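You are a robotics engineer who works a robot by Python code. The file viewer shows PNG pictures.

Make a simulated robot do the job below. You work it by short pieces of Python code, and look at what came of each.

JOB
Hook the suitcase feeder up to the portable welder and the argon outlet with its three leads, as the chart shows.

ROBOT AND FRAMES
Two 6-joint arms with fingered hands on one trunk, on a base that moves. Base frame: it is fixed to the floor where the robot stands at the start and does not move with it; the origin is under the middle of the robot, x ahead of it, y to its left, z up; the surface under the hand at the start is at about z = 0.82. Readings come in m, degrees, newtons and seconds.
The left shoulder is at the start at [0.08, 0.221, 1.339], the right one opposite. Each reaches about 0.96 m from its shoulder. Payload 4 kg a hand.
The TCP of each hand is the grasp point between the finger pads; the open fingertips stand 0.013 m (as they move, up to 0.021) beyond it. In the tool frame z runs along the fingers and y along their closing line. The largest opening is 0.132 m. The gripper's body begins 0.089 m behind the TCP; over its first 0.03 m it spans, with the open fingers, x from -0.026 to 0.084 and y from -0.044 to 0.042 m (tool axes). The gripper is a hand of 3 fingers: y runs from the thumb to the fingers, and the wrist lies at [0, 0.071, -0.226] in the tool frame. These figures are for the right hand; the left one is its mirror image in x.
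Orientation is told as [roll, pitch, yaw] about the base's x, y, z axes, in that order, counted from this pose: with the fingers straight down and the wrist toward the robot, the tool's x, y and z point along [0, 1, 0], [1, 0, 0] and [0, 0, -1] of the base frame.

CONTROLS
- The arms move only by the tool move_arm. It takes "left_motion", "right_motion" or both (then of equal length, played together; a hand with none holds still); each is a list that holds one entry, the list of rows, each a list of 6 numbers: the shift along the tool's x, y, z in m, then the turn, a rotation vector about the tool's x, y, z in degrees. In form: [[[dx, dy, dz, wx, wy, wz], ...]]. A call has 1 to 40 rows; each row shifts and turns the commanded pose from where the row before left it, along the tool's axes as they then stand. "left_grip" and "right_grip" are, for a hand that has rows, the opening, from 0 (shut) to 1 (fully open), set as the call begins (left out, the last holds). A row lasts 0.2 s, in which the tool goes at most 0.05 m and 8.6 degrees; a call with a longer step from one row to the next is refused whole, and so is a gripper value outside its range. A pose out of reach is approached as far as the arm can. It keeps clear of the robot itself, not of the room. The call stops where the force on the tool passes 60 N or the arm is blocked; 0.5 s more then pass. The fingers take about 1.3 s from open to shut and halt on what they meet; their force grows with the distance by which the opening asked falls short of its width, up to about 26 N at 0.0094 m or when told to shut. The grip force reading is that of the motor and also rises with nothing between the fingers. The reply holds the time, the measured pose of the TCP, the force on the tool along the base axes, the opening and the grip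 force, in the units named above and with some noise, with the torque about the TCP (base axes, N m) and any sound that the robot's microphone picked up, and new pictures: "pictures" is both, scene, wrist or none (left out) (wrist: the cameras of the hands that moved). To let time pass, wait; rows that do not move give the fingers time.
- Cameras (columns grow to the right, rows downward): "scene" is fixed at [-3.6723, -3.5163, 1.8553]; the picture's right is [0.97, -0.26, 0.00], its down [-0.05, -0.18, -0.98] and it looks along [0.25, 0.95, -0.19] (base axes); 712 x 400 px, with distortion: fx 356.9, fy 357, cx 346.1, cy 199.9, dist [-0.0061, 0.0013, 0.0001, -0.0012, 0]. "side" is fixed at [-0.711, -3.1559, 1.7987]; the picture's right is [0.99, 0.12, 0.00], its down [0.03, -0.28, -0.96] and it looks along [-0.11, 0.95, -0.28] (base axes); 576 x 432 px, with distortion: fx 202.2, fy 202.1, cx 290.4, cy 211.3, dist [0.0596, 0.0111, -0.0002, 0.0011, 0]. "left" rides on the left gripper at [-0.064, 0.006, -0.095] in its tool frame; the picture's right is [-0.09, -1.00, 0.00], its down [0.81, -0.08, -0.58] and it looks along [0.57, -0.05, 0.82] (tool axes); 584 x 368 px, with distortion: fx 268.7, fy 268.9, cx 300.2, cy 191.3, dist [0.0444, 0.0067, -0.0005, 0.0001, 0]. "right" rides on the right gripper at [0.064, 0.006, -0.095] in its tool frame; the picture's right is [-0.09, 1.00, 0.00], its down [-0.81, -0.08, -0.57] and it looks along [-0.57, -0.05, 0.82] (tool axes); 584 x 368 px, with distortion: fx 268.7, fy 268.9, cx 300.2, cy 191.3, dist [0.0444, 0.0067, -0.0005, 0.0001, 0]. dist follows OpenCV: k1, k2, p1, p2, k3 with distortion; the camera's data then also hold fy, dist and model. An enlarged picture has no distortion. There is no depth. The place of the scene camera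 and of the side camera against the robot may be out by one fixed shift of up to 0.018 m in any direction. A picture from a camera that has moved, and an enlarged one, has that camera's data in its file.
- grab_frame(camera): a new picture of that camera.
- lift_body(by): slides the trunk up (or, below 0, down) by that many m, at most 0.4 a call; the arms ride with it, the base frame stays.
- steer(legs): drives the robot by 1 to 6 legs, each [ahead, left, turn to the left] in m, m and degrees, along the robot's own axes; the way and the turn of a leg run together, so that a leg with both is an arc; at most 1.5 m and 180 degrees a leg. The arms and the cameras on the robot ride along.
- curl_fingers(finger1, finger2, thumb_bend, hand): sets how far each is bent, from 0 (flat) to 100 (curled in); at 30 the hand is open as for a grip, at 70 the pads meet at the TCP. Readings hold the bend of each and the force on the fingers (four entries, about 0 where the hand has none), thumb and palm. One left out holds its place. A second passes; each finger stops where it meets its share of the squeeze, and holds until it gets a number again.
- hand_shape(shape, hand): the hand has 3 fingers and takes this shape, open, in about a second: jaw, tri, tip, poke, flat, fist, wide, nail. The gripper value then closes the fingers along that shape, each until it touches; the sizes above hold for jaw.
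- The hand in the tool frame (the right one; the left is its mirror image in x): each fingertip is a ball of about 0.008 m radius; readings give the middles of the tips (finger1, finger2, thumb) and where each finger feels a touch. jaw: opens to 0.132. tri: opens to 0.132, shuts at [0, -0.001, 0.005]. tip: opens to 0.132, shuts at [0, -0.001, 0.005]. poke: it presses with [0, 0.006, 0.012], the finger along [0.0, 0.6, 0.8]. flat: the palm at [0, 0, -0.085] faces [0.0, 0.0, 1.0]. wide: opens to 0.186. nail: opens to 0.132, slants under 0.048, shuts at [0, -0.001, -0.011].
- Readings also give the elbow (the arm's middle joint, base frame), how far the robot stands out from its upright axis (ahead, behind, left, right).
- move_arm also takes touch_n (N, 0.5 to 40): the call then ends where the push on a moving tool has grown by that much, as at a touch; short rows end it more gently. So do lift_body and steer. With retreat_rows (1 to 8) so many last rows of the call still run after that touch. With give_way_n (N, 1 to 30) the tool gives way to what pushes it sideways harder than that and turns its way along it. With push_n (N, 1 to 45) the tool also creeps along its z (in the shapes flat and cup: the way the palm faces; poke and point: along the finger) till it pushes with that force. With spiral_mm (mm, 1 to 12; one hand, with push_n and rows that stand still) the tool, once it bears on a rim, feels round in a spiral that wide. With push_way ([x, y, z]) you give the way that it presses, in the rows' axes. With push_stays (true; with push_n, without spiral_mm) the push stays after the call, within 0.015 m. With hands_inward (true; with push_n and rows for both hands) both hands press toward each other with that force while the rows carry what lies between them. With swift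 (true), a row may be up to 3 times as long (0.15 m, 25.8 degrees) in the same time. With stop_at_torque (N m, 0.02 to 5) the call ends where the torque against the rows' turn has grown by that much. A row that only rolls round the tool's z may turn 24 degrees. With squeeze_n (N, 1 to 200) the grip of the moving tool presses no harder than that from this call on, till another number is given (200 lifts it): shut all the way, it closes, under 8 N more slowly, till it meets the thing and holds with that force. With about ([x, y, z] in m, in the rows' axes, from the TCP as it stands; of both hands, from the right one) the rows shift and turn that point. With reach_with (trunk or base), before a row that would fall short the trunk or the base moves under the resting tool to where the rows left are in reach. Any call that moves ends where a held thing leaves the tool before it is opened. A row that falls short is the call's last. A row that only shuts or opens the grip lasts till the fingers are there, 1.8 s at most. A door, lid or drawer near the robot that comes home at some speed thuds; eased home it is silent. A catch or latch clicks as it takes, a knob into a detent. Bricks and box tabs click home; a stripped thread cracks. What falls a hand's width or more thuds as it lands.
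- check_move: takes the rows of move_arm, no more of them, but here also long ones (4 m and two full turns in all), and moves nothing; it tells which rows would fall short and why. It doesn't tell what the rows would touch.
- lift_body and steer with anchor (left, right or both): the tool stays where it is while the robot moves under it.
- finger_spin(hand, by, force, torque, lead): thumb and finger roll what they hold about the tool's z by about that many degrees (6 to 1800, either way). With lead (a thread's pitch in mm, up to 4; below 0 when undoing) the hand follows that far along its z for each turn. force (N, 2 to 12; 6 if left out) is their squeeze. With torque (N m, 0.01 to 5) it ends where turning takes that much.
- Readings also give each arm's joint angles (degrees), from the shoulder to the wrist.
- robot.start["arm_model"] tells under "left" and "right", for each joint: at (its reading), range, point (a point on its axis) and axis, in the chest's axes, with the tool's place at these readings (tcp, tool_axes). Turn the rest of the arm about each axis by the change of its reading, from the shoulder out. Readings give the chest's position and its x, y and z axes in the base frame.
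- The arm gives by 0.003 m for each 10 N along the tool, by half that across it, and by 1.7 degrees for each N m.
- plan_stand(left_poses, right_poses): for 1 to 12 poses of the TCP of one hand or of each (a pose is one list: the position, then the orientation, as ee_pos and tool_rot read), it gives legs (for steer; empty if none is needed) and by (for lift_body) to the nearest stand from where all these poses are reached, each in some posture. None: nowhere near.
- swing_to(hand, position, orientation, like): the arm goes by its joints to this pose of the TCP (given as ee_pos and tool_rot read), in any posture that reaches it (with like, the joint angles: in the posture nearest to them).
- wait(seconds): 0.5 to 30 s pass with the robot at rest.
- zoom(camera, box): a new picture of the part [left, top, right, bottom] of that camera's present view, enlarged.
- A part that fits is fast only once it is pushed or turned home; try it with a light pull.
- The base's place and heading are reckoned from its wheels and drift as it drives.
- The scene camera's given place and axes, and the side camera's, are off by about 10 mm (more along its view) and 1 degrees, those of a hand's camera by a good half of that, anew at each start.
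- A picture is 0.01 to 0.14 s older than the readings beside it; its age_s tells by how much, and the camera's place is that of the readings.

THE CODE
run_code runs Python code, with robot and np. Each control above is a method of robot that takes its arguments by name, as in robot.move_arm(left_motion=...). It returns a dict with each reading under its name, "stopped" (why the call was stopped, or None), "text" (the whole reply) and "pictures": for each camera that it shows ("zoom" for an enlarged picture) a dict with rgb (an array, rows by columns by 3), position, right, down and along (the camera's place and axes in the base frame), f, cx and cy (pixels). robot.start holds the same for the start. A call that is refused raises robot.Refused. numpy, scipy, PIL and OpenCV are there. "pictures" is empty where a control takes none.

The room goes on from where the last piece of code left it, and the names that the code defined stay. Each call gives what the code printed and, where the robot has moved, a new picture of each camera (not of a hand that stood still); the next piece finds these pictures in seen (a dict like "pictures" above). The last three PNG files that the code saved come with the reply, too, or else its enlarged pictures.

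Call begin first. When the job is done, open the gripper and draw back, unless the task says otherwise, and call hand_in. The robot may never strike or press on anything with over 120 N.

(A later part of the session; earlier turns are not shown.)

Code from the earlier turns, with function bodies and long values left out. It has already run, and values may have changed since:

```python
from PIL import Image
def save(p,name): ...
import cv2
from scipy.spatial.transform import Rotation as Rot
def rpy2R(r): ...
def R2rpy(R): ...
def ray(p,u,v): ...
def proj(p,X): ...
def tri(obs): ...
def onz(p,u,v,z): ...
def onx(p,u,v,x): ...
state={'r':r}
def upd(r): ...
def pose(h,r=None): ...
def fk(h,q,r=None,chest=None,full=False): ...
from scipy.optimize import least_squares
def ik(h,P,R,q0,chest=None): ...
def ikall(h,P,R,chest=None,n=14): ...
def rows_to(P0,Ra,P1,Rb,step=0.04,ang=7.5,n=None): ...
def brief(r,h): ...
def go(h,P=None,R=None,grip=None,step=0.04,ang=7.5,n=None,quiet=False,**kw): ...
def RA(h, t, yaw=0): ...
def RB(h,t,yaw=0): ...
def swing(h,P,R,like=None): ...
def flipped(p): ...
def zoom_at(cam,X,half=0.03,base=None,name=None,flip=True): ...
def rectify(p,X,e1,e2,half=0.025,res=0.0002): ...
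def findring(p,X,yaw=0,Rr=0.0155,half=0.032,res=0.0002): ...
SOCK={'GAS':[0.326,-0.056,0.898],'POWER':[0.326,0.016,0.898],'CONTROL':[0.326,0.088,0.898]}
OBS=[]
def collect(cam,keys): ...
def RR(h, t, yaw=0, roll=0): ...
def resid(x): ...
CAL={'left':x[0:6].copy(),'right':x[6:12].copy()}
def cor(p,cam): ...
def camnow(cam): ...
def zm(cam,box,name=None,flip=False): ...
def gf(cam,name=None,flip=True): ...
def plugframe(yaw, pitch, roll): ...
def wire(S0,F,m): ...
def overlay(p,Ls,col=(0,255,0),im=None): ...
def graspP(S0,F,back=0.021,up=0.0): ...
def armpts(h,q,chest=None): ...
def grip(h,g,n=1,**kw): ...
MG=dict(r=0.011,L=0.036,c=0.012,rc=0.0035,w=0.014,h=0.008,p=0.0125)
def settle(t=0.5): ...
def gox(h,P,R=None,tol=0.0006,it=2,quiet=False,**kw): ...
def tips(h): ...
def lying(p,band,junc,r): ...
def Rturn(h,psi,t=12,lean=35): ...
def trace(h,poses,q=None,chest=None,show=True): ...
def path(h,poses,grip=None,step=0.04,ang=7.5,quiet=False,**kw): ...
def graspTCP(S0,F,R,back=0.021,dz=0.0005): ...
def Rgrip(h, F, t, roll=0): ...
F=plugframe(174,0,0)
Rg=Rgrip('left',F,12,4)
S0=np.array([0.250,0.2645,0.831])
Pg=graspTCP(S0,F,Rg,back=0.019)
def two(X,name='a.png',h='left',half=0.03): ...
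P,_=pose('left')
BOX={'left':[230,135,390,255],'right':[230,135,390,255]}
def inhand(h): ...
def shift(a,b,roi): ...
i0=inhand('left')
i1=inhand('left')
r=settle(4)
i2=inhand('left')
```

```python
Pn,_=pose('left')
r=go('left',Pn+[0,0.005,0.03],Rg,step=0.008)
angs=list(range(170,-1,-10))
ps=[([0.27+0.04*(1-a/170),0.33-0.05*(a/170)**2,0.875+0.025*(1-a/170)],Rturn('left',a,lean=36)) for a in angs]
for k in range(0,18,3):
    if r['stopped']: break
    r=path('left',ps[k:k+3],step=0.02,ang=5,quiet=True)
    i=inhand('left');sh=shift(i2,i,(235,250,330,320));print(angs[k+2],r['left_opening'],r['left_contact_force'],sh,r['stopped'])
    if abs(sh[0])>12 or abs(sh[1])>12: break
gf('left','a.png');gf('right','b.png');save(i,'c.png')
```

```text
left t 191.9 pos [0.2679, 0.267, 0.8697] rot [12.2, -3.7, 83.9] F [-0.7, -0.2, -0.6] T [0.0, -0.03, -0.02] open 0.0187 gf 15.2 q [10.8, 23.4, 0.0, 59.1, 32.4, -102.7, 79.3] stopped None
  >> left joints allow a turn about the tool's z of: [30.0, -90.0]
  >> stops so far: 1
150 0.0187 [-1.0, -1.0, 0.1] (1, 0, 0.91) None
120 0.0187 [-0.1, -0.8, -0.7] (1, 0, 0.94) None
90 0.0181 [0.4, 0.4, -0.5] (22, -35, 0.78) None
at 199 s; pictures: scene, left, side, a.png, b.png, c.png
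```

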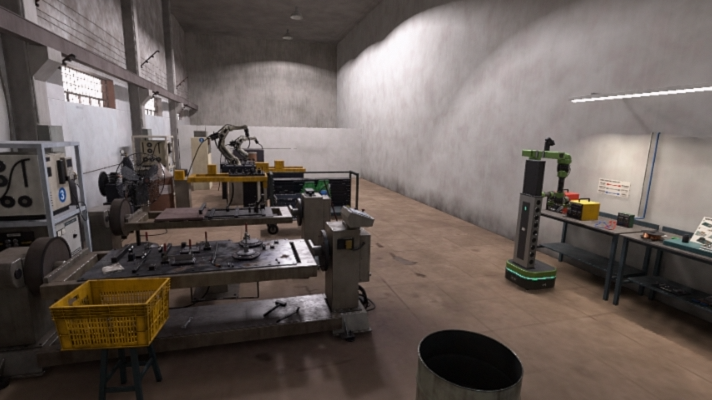

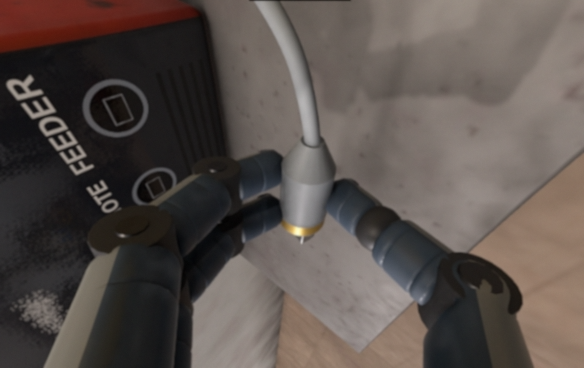

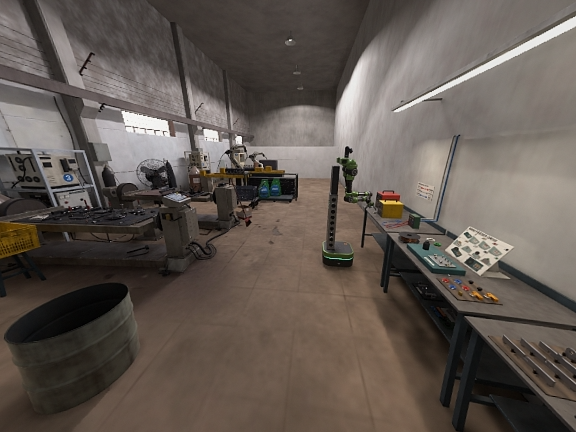

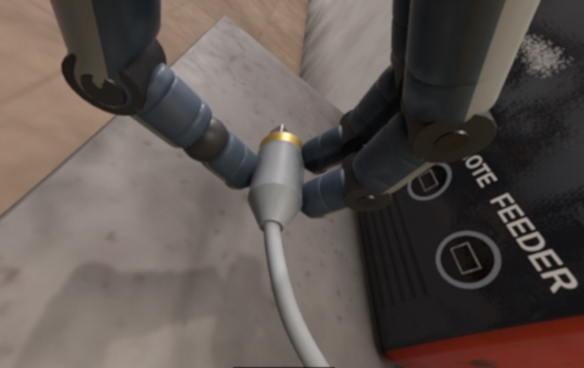

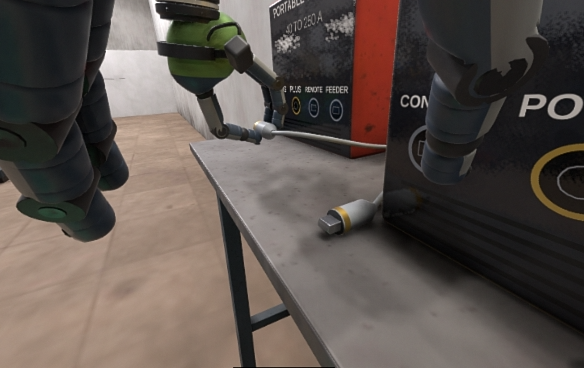

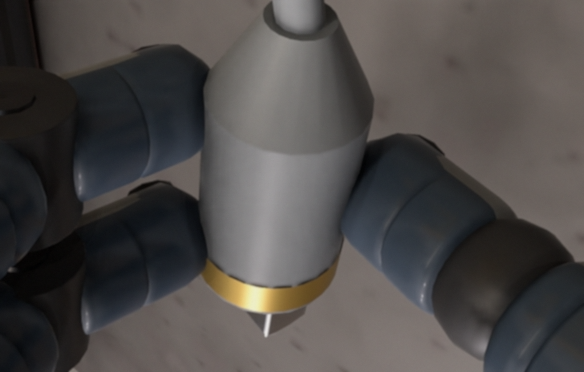

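```python
def band(p,roi=(190,240,350,330)):
    x0,y0,x1,y1=roi;hsv=cv2.cvtColor(p['rgb'][y0:y1,x0:x1],cv2.COLOR_RGB2HSV)
    m=(hsv[...,0]>14)&(hsv[...,0]<30)&(hsv[...,1]>110)&(hsv[...,2]>50);ys,xs=np.nonzero(m)
    return (round(xs.mean()+x0,1),round(ys.mean()+y0,1),len(xs)) if len(xs) else None
b0=band(i2);print(b0,band(i))
for k in range(9,18,3):
    r=path('left',ps[k:k+3],step=0.02,ang=5,quiet=True)
    i=inhand('left');b=band(i);print(angs[k+2],r['left_opening'],r['left_contact_force'],r['left_ft_torque'],b,r['stopped'])
    if r['stopped'] or b is None or abs(b[1]-b0[1])>12: break
gf('left','a.png');gf('right','b.png');save(i,'c.png')
```

```text
(np.float64(264.0), np.float64(291.0), 2778) (np.float64(266.9), np.float64(289.6), 2355)
60 0.0181 [1.4, 0.0, -0.1] [-0.03, -0.02, 0.03] (np.float64(262.4), np.float64(289.3), 2414) None
30 0.0181 [0.1, 1.0, -0.5] [0.02, -0.06, 0.04] (np.float64(268.0), np.float64(290.2), 3007) None
0 0.0181 [0.8, -0.7, -0.9] [0.0, -0.03, 0.03] (np.float64(265.9), np.float64(290.2), 2942) None
at 207 s; pictures: scene, left, side, a.png, b.png, c.png
```

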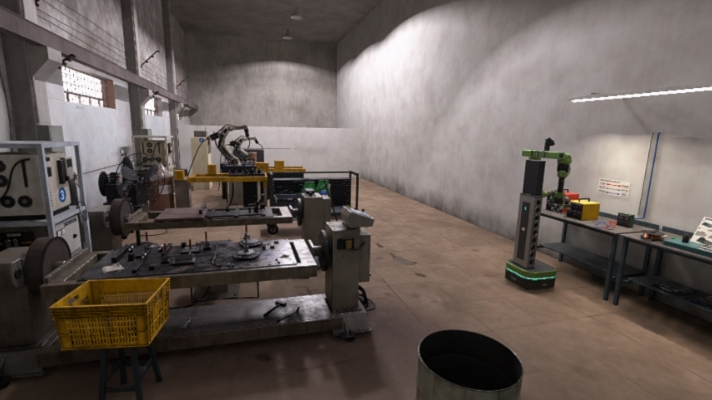

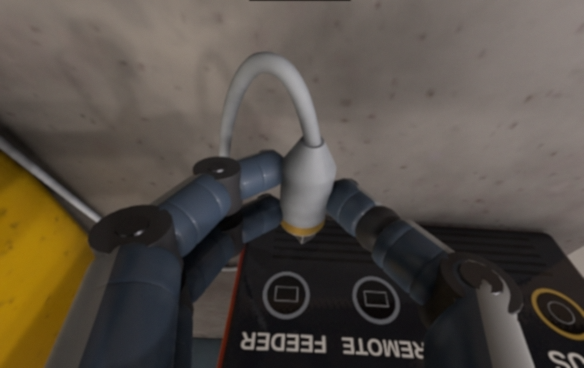

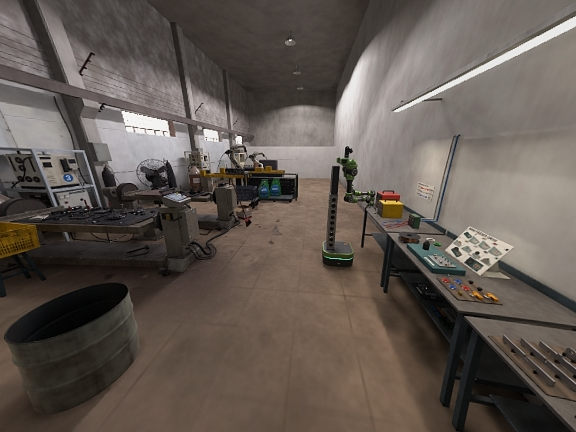

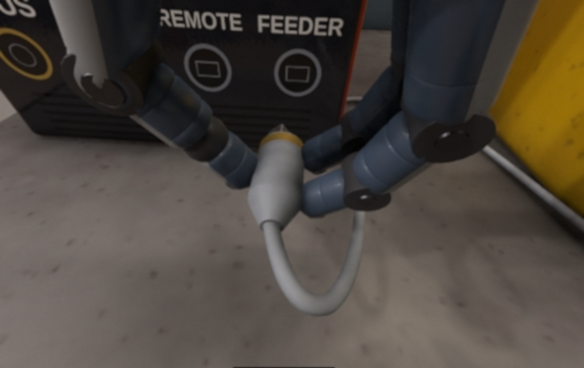

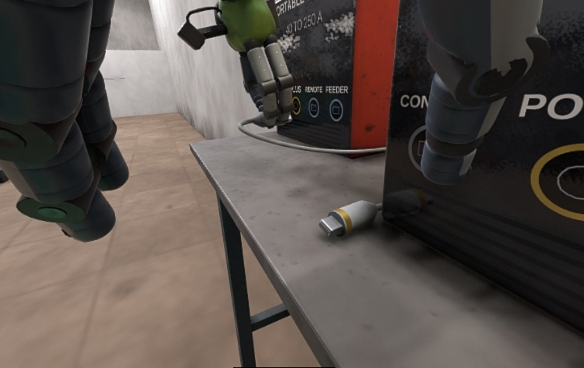

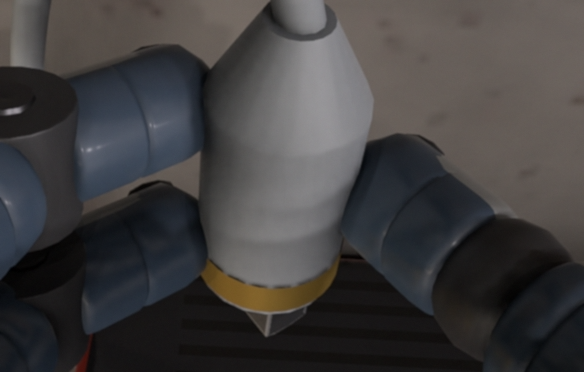

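```python
def totool(p,h):
    # picture re-expressed in the tool frame (uses the fixed mount)
    P,R=pose(h);q=dict(p)
    q['position']=R.T@(p['position']-P)
    for k in ('right','down','along'): q[k]=R.T@p[k]
    return q
pp=[]
for k in range(6):
    settle();pp.append(totool(camnow('left'),'left'))
MOUNT={'left':{k:np.mean([p[k] for p in pp],0) for k in ('position','right','down','along')}}
print(MOUNT,np.std([p['position'] for p in pp],0))
def intool(p,h):
    q=dict(p);q.update(MOUNT[h]);return q
it=intool(inhand('left'),'left')
big=cv2.resize(it['rgb'][:,150:430],None,fx=3,fy=3,interpolation=cv2.INTER_CUBIC)
big=np.clip(big.astype(float)*1.5,0,255).astype(np.uint8)
Image.fromarray(big).save('a.png')
```

```text
{'left': {'position': array([-0.0686,  0.0089, -0.0906]), 'right': array([-0.089 , -0.996 ,  0.0088]), 'down': array([ 0.8109, -0.0776, -0.58  ]), 'along': array([ 0.5783, -0.0444,  0.8146])}} [0. 0. 0.]
at 210 s; pictures: scene, side, a.png
```

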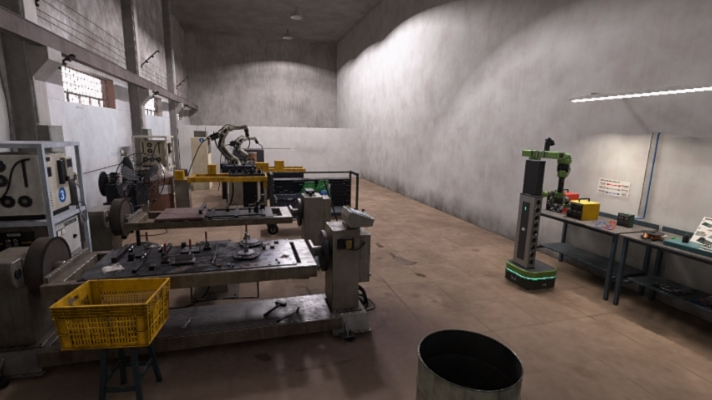

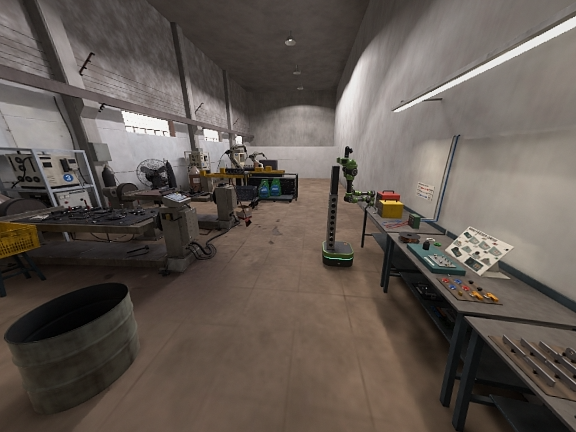

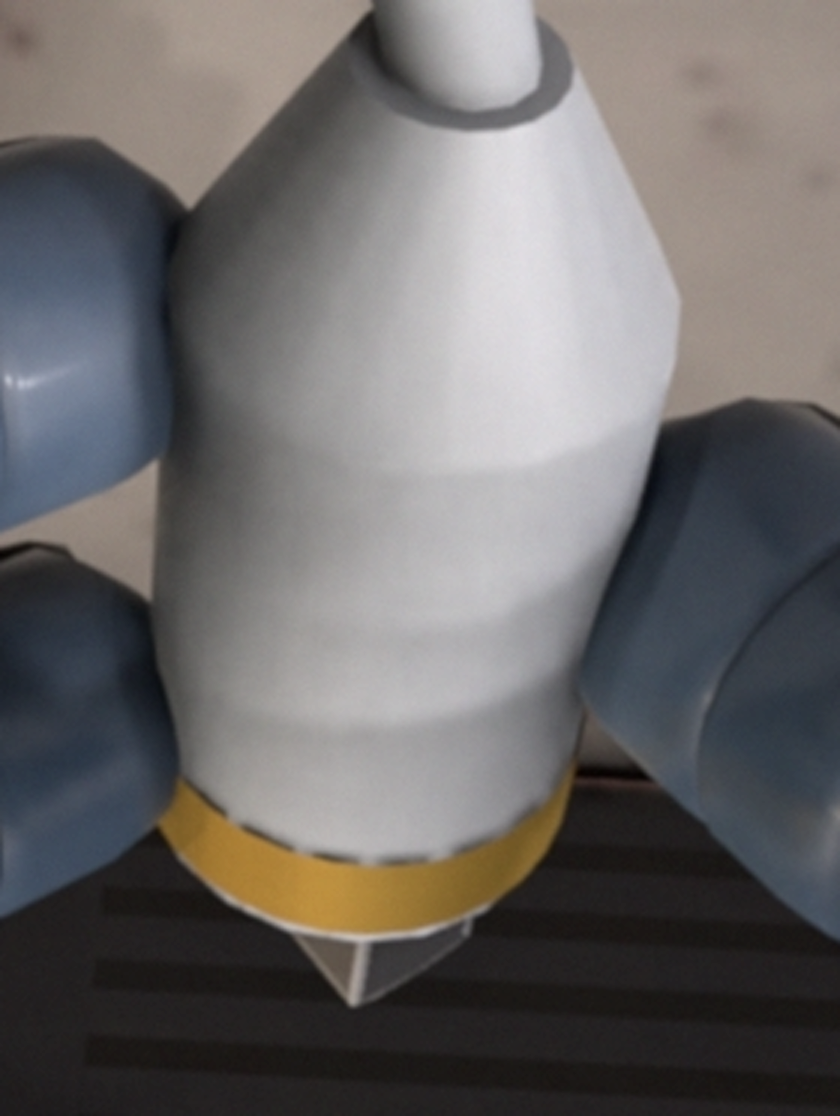

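```python
for h in ('left','right'):
    for k in range(3):
        r=settle();p=robot.grab_frame(camera=h)['pictures'][h];P,R=pose(h);print(h,P,r[h+'_tool_rot'],R.T@(p['position']-P),R.T@p['right'])
for o in OBS[::6]: print(o['cam'],o['R'].T@(o['o']-o['P']))
```

```text
left [0.3091 0.3299 0.8987] [12.0, -0.2, -90.1] [-0.0634  0.0088 -0.0949] [-0.095  -0.9955  0.0002]
left [0.3091 0.3299 0.8987] [12.0, -0.2, -90.1] [-0.0634  0.0088 -0.0949] [-0.095  -0.9955  0.0002]
left [0.3091 0.3299 0.8987] [12.0, -0.2, -90.1] [-0.0634  0.0088 -0.0949] [-0.095  -0.9955  0.0002]
right [0.2025 0.0608 0.9087] [-34.9, 0.2, 159.8] [ 0.063   0.0063 -0.0947] [-0.0925  0.9958 -0.    ]
right [0.2025 0.0608 0.9087] [-34.9, 0.2, 159.8] [ 0.063   0.0063 -0.0947] [-0.0925  0.9958 -0.    ]
right [0.2025 0.0608 0.9087] [-34.9, 0.2, 159.8] [ 0.063   0.0063 -0.0947] [-0.0925  0.9957 -0.0001]
right [ 0.0651  0.0053 -0.0946]
left [-0.064  0.007 -0.095]
right [ 0.063   0.004  -0.0932]
right [ 0.0637  0.0055 -0.0939]
right [ 0.0629  0.0066 -0.095 ]
right [ 0.0632  0.0056 -0.0929]
left [-0.0624  0.0083 -0.0967]
left [-0.063   0.0074 -0.0941]
left [-0.0647  0.0078 -0.0944]
left [-0.0629  0.008  -0.0948]
left [-0.0632  0.0072 -0.0947]
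at 213 s; pictures: scene, side
```

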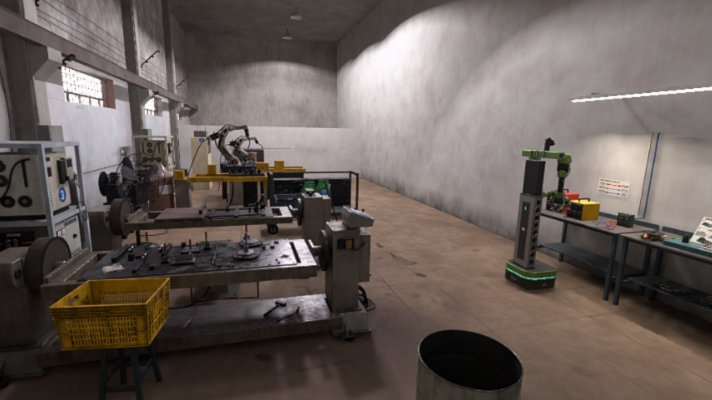

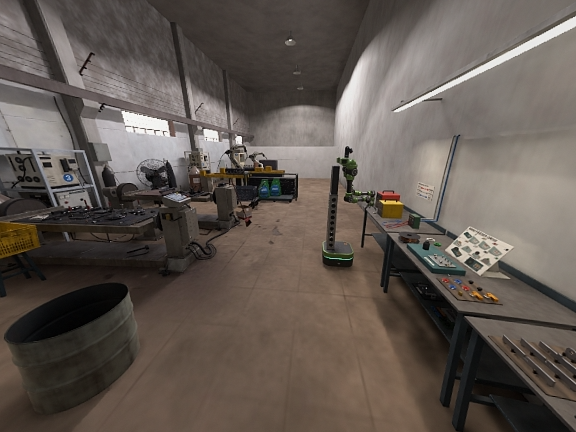

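```python
NOM={}
for h,sx in (('left',-1),('right',1)):
    os_=[o for o in OBS if o['cam']==h]
    M=np.mean([o['R'].T@o['Rc'] for o in os_],0);U,_,Vt=np.linalg.svd(M);M=U@Vt
    print(h,np.mean([o['R'].T@(o['o']-o['P']) for o in os_],0),np.std([o['R'].T@(o['o']-o['P']) for o in os_],0));print(M.T)
    NOM[h]=(np.array([sx*0.064,0.006,-0.095]),M)
    Rn=M@Rot.from_rotvec(CAL[h][3:]).as_matrix()
    MOUNT[h]=dict(position=NOM[h][0]+M@CAL[h][:3],right=Rn[:,0],down=Rn[:,1],along=Rn[:,2])
def rpose(h,r=None):
    r=r or state['r']; return np.array(r[h+'_ee_pos'],float),rpy2R(r[h+'_tool_rot'])
def pose(h):
    p=robot.grab_frame(camera=h)['pictures'][h]
    Rc=np.stack([p['right'],p['down'],p['along']],1);U,_,Vt=np.linalg.svd(Rc);Rc=U@Vt
    R=Rc@NOM[h][1].T;return np.array(p['position'])-R@NOM[h][0],R
import time;t=time.time();print(pose('left'),rpose('left'),time.time()-t)
it=intool(it,'left')
def pj(p,X):
    c=np.atleast_2d(X)-p['position'];c=np.stack([c@p['right'],c@p['down'],c@p['along']],1)
    return c[:,:2]/c[:,2:]*p['f']+[p['cx'],p['cy']]
def dcurve(uv,q):
    a=uv[:-1];b=uv[1:];d=b-a;t=np.clip(((q-a)*d).sum(1)/(d*d).sum(1),0,1);e=q-a-t[:,None]*d
    k=np.argmin((e*e).sum(1));return (d[k,0]*e[k,1]-d[k,1]*e[k,0])/np.linalg.norm(d[k]) if 0<t[k]<1 else np.sign(d[k,0]*e[k,1]-d[k,1]*e[k,0])*np.linalg.norm(e[k])
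W_=np.linspace(0,2*np.pi,181)
def circ3(S,F,x,r): return S+(F@np.stack([np.full_like(W_,x),r*np.cos(W_),r*np.sin(W_)])).T
B3=lambda u,v:np.array([150+(u-1)/3,(v-1)/3])
feat={'cone':[B3(358,62),B3(400,112),B3(470,130),B3(540,115),B3(574,65)],
      'rear':[B3(172,280),B3(300,445),B3(420,474),B3(530,466),B3(630,425),B3(680,320)],
      'sh':[B3(215,893),B3(290,930),B3(370,941),B3(440,930),B3(500,900)],
      'bandrear':[B3(200,792),B3(290,848),B3(380,862),B3(470,846),B3(550,800)]}
Rcl=rpy2R([11.9,-4.1,84.3]);Pcl=np.array([0.2683,0.2637,0.8361])
F0=Rcl.T@plugframe(174,0,0);S00=Rcl.T@(np.array([0.250,0.2645,0.831])-Pcl)
def fit1(x):
    S=x[:3];F=F0@Rot.from_euler('ZYX',x[3:6]).as_matrix();r,L,c,rc=x[6:10]
    out=[]
    for k,(xx,rr) in {'cone':(-L-c,rc),'rear':(-L,r),'sh':(0,r),'bandrear':(-0.0075,r+0.0003)}.items():
        uv=pj(it,circ3(S,F,xx,rr));out+=[dcurve(uv,q)/(1.5 if k!='bandrear' else 3) for q in feat[k]]
    e=pj(it,[S+F@[0.0115,0.0066,0.0036],S+F@[0.0115,0.0066,-0.0036]])
    out+=list((e[0]-B3(355,1005))/3)+list((e[1]-B3(472,935))/3)
    out+=[(r-0.011)/0.0003,(L-0.036)/0.001,(c-0.012)/0.001,((Rcl@(S-0.02*F[:,0])+Pcl)[2]-0.831)/0.001,x[4]/0.04]
    return np.array(out)
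s=least_squares(fit1,np.r_[S00,0,0,np.radians(50),0.011,0.036,0.012,0.0045],x_scale=[1e-3]*3+[.02]*3+[1e-3]*4)
x=s.x;print(x[:3],np.degrees(x[3:6]),x[6:],s.fun.round(1))
HS=x[:3].copy();HF=F0@Rot.from_euler('ZYX',x[3:6]).as_matrix();print(HF)
MG.update(r=x[6],L=x[7],c=x[8],rc=x[9])
Image.fromarray(overlay(it,wire(HS,HF,MG))).save('a.png')
```

```text
left [-0.0633  0.0074 -0.0948] [0.0007 0.0006 0.0008]
[[-0.0931 -0.9957 -0.0002]
 [ 0.8146 -0.076  -0.575 ]
 [ 0.5725 -0.0537  0.8181]]
right [ 0.0634  0.0057 -0.094 ] [0.0007 0.001  0.0009]
[[-0.0927  0.9957 -0.001 ]
 [-0.8149 -0.0764 -0.5746]
 [-0.5722 -0.0525  0.8185]]
(array([0.3096, 0.3272, 0.8987]), array([[ 0.9783,  0.    ,  0.207 ],
       [ 0.0009, -1.    , -0.0042],
       [ 0.207 ,  0.0043, -0.9783]])) (array([0.3091, 0.3299, 0.8987]), array([[ 0.9781, -0.0017,  0.2079],
       [-0.001 , -1.    , -0.0038],
       [ 0.2079,  0.0035, -0.9781]])) 1.0281894207000732
[ 0.0177 -0.0017  0.0097] [ 0.1603  1.5843 46.7203] [0.0108 0.0349 0.0122 0.0042] [ 0.5 -0.3 -0.1  0.2 -0.3 -0.1 -0.6  0.2  0.6 -0.6  0.6 -0.6  0.1  0.3  0.3 -0.   0.1  0.1  0.3  0.4 -0.2  0.4 -0.5 -1.3  0.1 -0.6 -1.1  0.2 -0.3  0.7]
[[ 0.9724  0.1811  0.147 ]
 [ 0.0005 -0.6317  0.7752]
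 [ 0.2333 -0.7537 -0.6144]]
at 213 s; pictures: a.png
```

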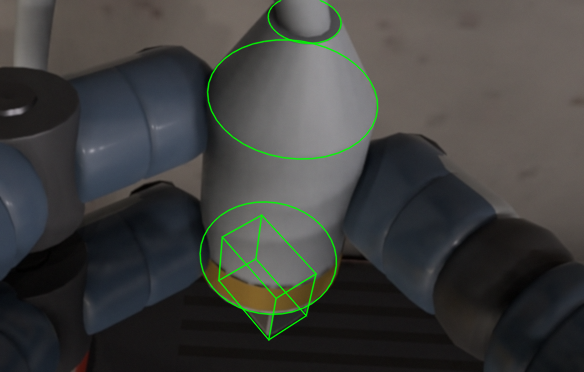

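```python
def toolfor(S,Ft,HS,HF):
    R=Ft@HF.T;return np.array(S)-R@HS,R
Ft=plugframe(1.2,0,0);n_=Ft[:,0]
P1,R1_=toolfor(SOCK['FEEDER']-0.045*n_,Ft,HS,HF);P2,_=toolfor(SOCK['FEEDER'],Ft,HS,HF)
P0,Ra=pose('left')
w=trace('left',[(P0,Ra),((P0+P1)/2,Ra@Rot.from_rotvec(Rot.from_matrix(Ra.T@R1_).as_rotvec()/2).as_matrix()),(P1,R1_),(P2,R1_)])
if w<0.01:
    r=go('left',P1,R1_,step=0.015,ang=5);settle()
    print(pose('left')[0],P1,band(inhand('left')))
    gf('left','a.png')
    zr=zoom_at('right',SOCK['FEEDER']-0.025*n_,half=0.04,name='b.png')
```

```text
[0.31  0.327 0.899] [  5.  11.  80. -40. -79. -87.] 0.0 el [-0.08  0.23  1.15] wr [0.263 0.257 1.12 ]
[0.333 0.327 0.899] [ 16.  18.  73. -12. -77. -97.] 0.0 el [-0.05  0.26  1.16] wr [0.283 0.357 1.128]
[0.356 0.327 0.9  ] [  25.   29.   50.   14.  -74. -108.] 0.0 el [0.   0.31 1.2 ] wr [0.301 0.451 1.093]
[0.401 0.328 0.9  ] [  23.   42.   26.   15.  -63. -109.] 0.0 el [0.07 0.33 1.26] wr [0.346 0.452 1.093]
left t 215.4 pos [0.3584, 0.3301, 0.9022] rot [13.5, -50.7, -88.7] F [0.9, 0.0, -1.0] T [0.02, 0.02, 0.01] open 0.0182 gf 15.5 q [25.4, 28.2, 0.0, 51.6, 13.7, -74.4, -107.4] stopped None
  >> left joints allow a turn about the tool's z of: [50.0, -30.0]
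  >> stops so far: 1
[0.359  0.3274 0.9013] [0.3563 0.3269 0.8999] (np.float64(259.2), np.float64(291.5), 2189)
at 216 s; pictures: scene, left, side, a.png, b.png
```

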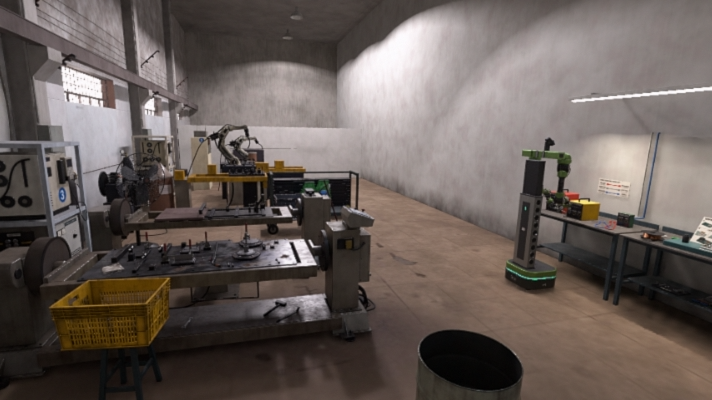

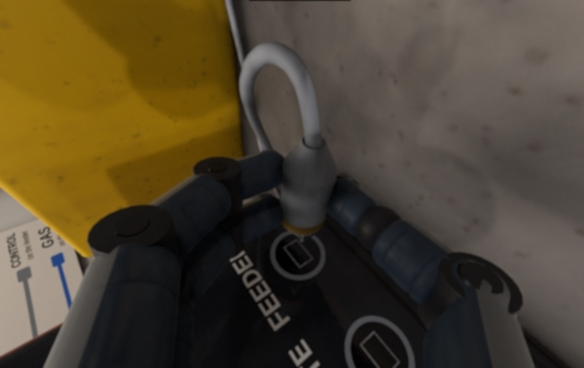

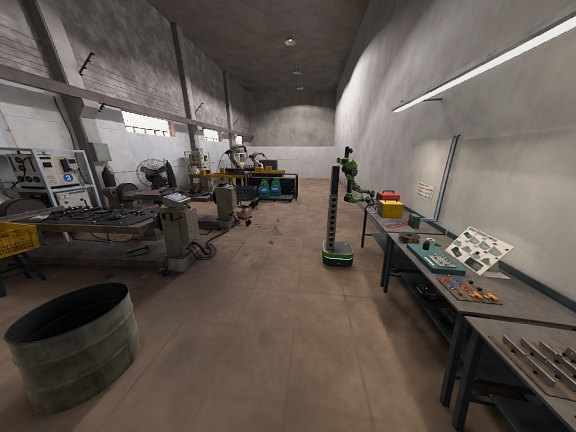

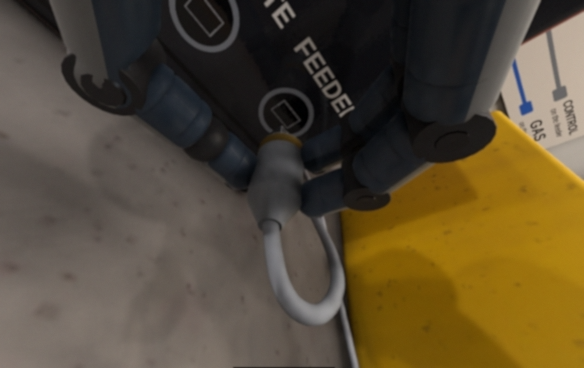

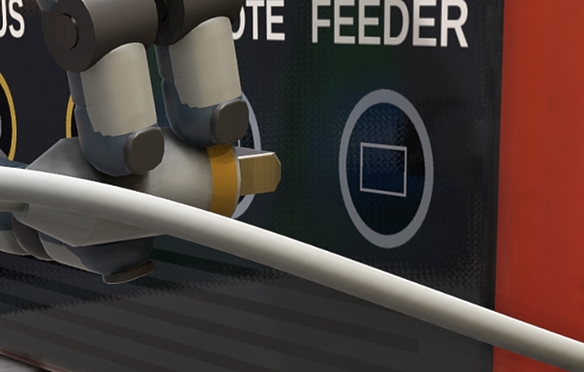

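```python
def plugnow(h):
    P,R=pose(h);return P+R@HS,R@HF
def sockwire(X,Ft,rect=True,rp=0.007):
    L=[circ3(X,Ft,0,0.0156)[::4]]
    if rect: L.append([X+Ft@np.array([0,a*0.008,b*0.005]) for a,b in [(1,1),(1,-1),(-1,-1),(-1,1),(1,1)]])
    else: L.append(circ3(X,Ft,0,rp)[::4])
    return L
S,Fp=plugnow('left');print(S,Fp)
zl=zoom_at('left',SOCK['FEEDER']-0.01*n_,half=0.03)
zr=zoom_at('right',SOCK['FEEDER']-0.022*n_,half=0.03)
ims=[]
for z in (zl,zr):
    z=dict(z);z['rgb']=np.clip(z['rgb']*1.6,0,255).astype(np.uint8)
    im=overlay(z,wire(S,Fp,MG));im=overlay(z,sockwire(SOCK['FEEDER'],Ft),col=(255,0,0),im=im);ims.append(np.hstack([z['rgb'],im]))
Image.fromarray(np.vstack(ims)).save('a.png')
o,_=findring(zr,SOCK['FEEDER']);print(o, o and o['X']-SOCK['FEEDER'])
for k in ('FEEDER','REMOTE'):
    z=zoom_at('left',SOCK[k],half=0.03);o,_=findring(z,SOCK[k],yaw=1.2);print(k,o, o and o['X']-SOCK[k])
```

```text
[0.3786 0.3248 0.8966] [[ 0.9998 -0.0219 -0.0022]
 [ 0.0219  0.9998 -0.0017]
 [ 0.0022  0.0016  1.    ]]
{'X': array([0.4208, 0.3268, 0.8962]), 'score': 0.6772429347038269, 'd': (0.03130261840820313, 0.03249651794433594), 'n': 72} [0.     0.0015 0.0009]
FEEDER {'X': array([0.4209, 0.3242, 0.8943]), 'score': 0.5566802024841309, 'd': (0.030287286376953125, 0.031554553222656254), 'n': 70} [ 0.    -0.001 -0.001]
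REMOTE {'X': array([0.4196, 0.3895, 0.8935]), 'score': 0.4720899164676666, 'd': (0.030485955810546875, 0.03133289489746094), 'n': 58} [ 0.     -0.0018 -0.0015]
at 216 s; pictures: a.png
```

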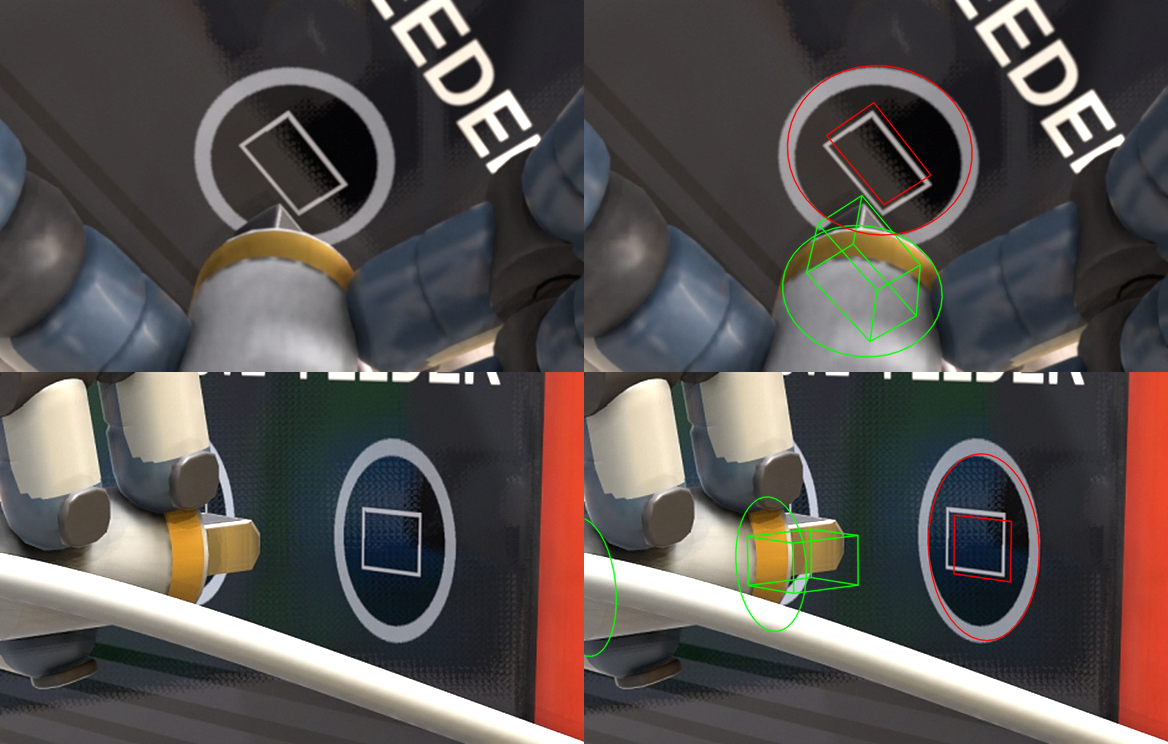

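```python
cpos=MOUNT['left']['position'];dr=(cpos-HS)/np.linalg.norm(cpos-HS)
HS=HS+0.003*dr;MG['r']*=0.977
SOCK['FEEDER']=np.array([0.4195,0.3249,0.8952])
P1,R1_=toolfor(SOCK['FEEDER']-0.019*n_,Ft,HS,HF)
gox('left',P1,R1_,step=0.008);print(pose('left')[0],P1)
def check(h,k,Ft,M,rect=True,half=0.025,name='a.png',gain=1.6,rp=0.007):
    o='right' if h=='left' else 'left'
    S,Fp=plugnow(h);print('plug',S,'offset in socket frame',Ft.T@(S+M['p']*Fp[:,0]-SOCK[k]))
    ims=[];zs=[]
    for z in (zoom_at(h,SOCK[k]-0.008*Ft[:,0],half=half),zoom_at(o,SOCK[k]-0.012*Ft[:,0],half=half)):
        zs.append(z)
        if z is None: continue
        z=dict(z);z['rgb']=np.clip(z['rgb']*gain,0,255).astype(np.uint8)
        im=overlay(z,wire(S,Fp,M));im=overlay(z,sockwire(SOCK[k],Ft,rect,rp),col=(255,0,0),im=im);ims.append(np.hstack([z['rgb'],im]))
    W=max(i.shape[1] for i in ims);ims=[np.pad(i,((0,0),(0,W-i.shape[1]),(0,0))) for i in ims]
    Image.fromarray(np.vstack(ims)).save(name);return zs
zs=check('left','FEEDER',Ft,MG)
```

```text
left t 219.9 pos [0.3826, 0.3261, 0.8995] rot [13.4, -50.8, -88.6] F [-0.1, -0.5, -0.7] T [0.0, 0.01, 0.01] open 0.0182 gf 15.1 q [24.1, 33.8, 0.0, 41.7, 13.9, -70.1, -107.2] stopped None
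  >> left joints allow a turn about the tool's z of: [50.0, -20.0]
  >> stops so far: 1
[0.3825 0.3249 0.899 ] [0.3834 0.3259 0.8987]
plug [0.3996 0.3235 0.8955] offset in socket frame [-0.0074 -0.001   0.0003]
at 220 s; pictures: scene, left, side, a.png
```

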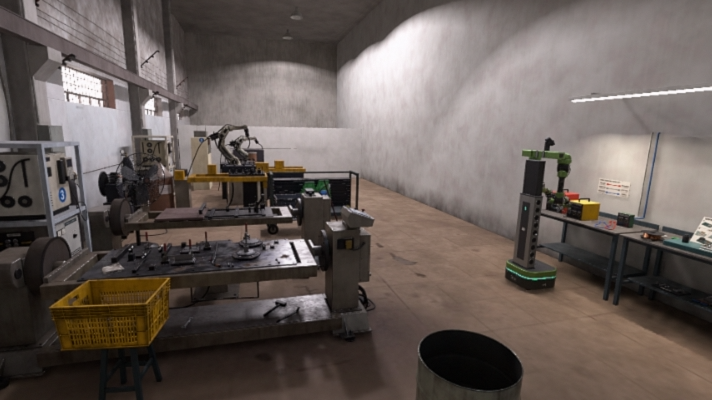

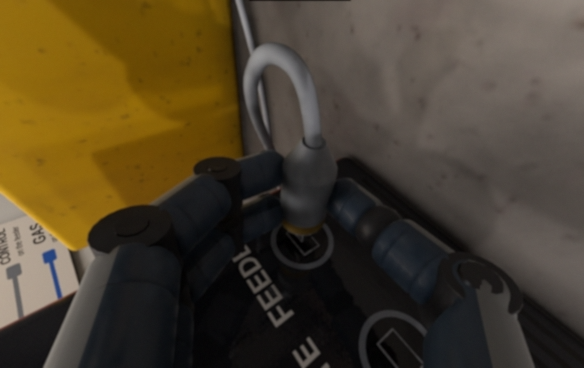

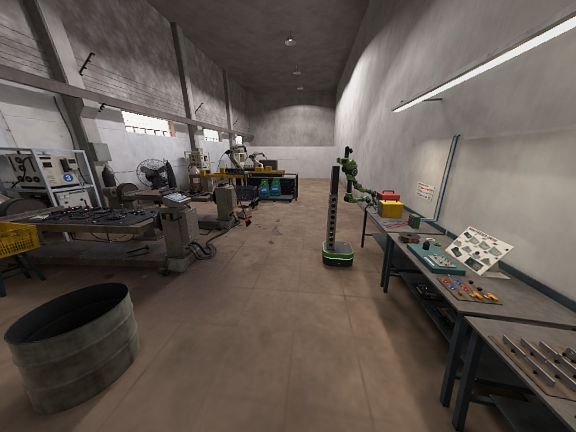

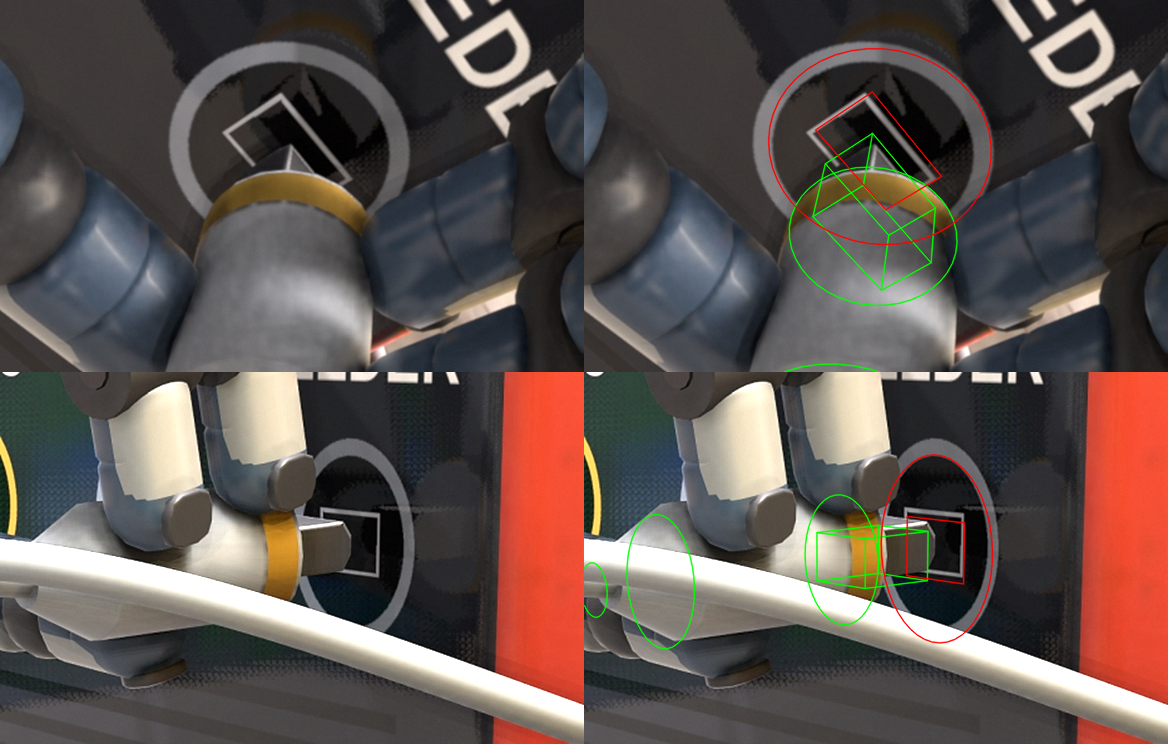

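```python
def rel(h,d,n=None,step=0.002,quiet=False,**kw):
    # shift by d in base axes
    _,R=rpose(h);d=np.array(d,float);n=n or max(1,int(np.ceil(np.linalg.norm(d)/step)))
    rows=[[float(v) for v in np.r_[R.T@d/n,0,0,0]]]*n
    r=upd(robot.move_arm(**{h+'_motion':[rows]},**kw))
    if not quiet: brief(r,h)
    return r
def where(h,k,Ft):
    S,Fp=plugnow(h);o=Ft.T@(S-SOCK[k]);print('shoulder offset mm',(o*1000).round(1));return o
rel('left',[0,0.0012,-0.0003],quiet=True);where('left','FEEDER',Ft)
r=rel('left',0.02*n_,step=0.0015,touch_n=6);r=settle();brief(r,'left');where('left','FEEDER',Ft);print(r['left_finger forces'],band(inhand('left')))
zs=check('left','FEEDER',Ft,MG)
```

```text
shoulder offset mm [-19.2  -0.6   0.1]
left t 223.1 pos [0.3943, 0.329, 0.8988] rot [13.5, -50.7, -88.6] F [-0.1, 1.3, 0.4] T [-0.02, -0.01, 0.04] open 0.0184 gf 14.8 q [23.7, 37.4, 0.0, 35.2, 14.1, -67.1, -107.6] stopped stopped in row 11 (left hand): the force on the tool changed by as much as was asked; the commanded pose now lies on the row's line, as far along as the tool got
  >> left joints allow a turn about the tool's z of: [50.0, -10.0]
  >> stops so far: 1
  >> stopped in row 11 (left hand): the force on the tool changed by as much as was asked; the commanded pose now lies on the row's line, as far along as the tool got
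left t 223.6 pos [0.3943, 0.329, 0.8991] rot [13.4, -50.8, -88.6] F [-0.5, 1.4, -0.7] T [0.03, 0.01, 0.06] open 0.0184 gf 14.9 q [23.7, 37.4, 0.0, 35.3, 14.1, -67.2, -107.5] stopped None
  >> stops so far: 1
shoulder offset mm [-6.9  0.9 -0.5]
[7.1, 6.2, 0.0, 0.0, 15.3, 0.0] (np.float64(265.8), np.float64(293.7), 2194)
plug [0.4125 0.3257 0.8947] offset in socket frame [ 0.0056  0.001  -0.0005]
at 224 s; pictures: scene, left, side, a.png
```

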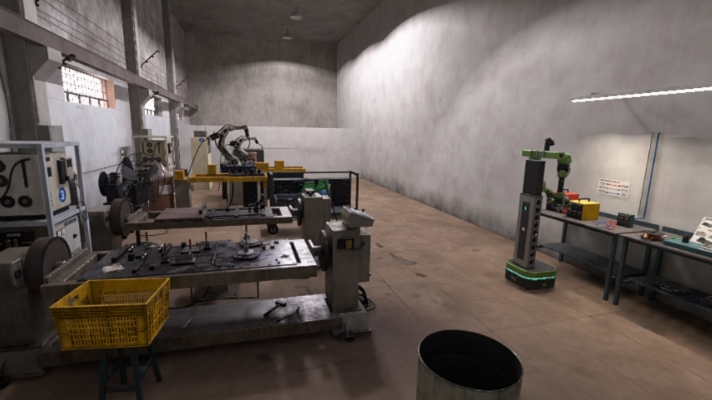

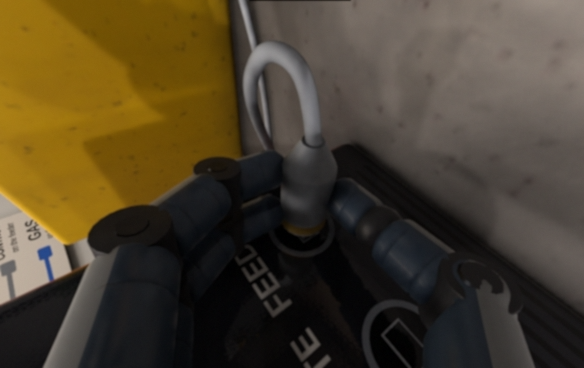

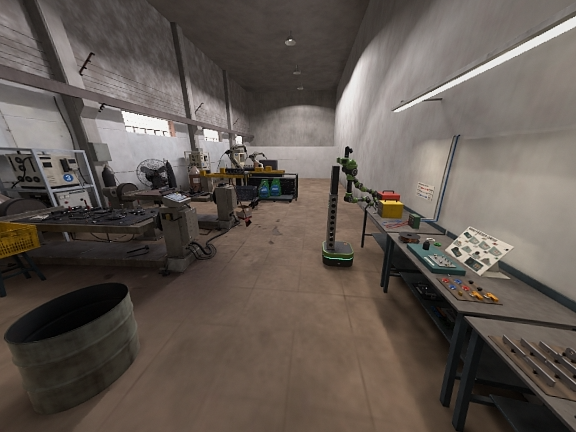

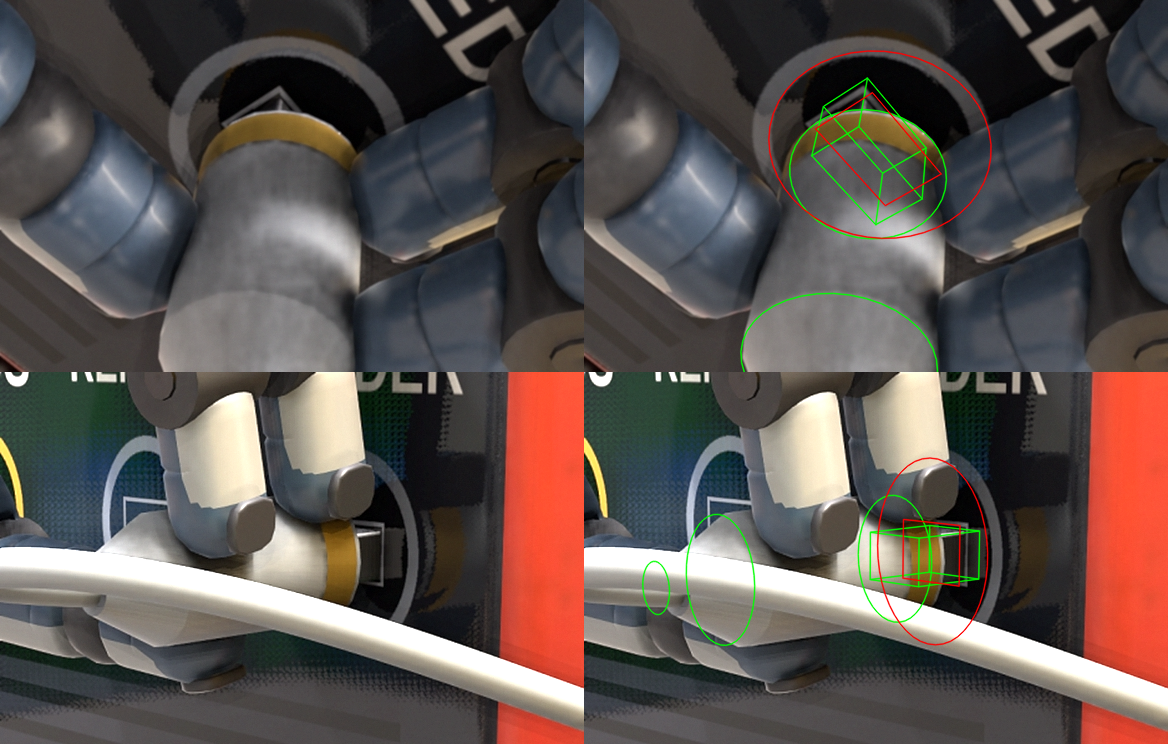

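```python
r=rel('left',0.009*n_,step=0.001,touch_n=14);r=settle();brief(r,'left');where('left','FEEDER',Ft);print(r['left_finger forces'],band(inhand('left')))
zs=check('left','FEEDER',Ft,MG)
```

```text
left t 226.0 pos [0.3986, 0.3289, 0.8984] rot [12.8, -51.2, -88.6] F [-13.0, 1.4, 1.6] T [-0.01, 0.01, 0.0] open 0.0185 gf 15.2 q [23.6, 41.6, 0.0, 26.9, 14.8, -63.9, -108.9] stopped None
  >> left joints allow a turn about the tool's z of: [50.0, 0.0]
  >> stops so far: 1
left t 226.5 pos [0.3987, 0.3289, 0.8983] rot [12.6, -51.2, -88.6] F [-14.5, 1.1, 3.0] T [-0.02, -0.02, -0.01] open 0.0185 gf 14.4 q [23.6, 41.6, 0.0, 26.9, 14.7, -63.9, -108.9] stopped None
  >> stops so far: 1
shoulder offset mm [-4.7  0.7 -1.6]
[7.5, 8.6, 0.1, 0.0, 15.2, 0.0] (np.float64(268.8), np.float64(293.0), 2286)
plug [0.4148 0.3255 0.8936] offset in socket frame [ 0.0078  0.0007 -0.0017]
at 226 s; pictures: scene, left, side, a.png
```

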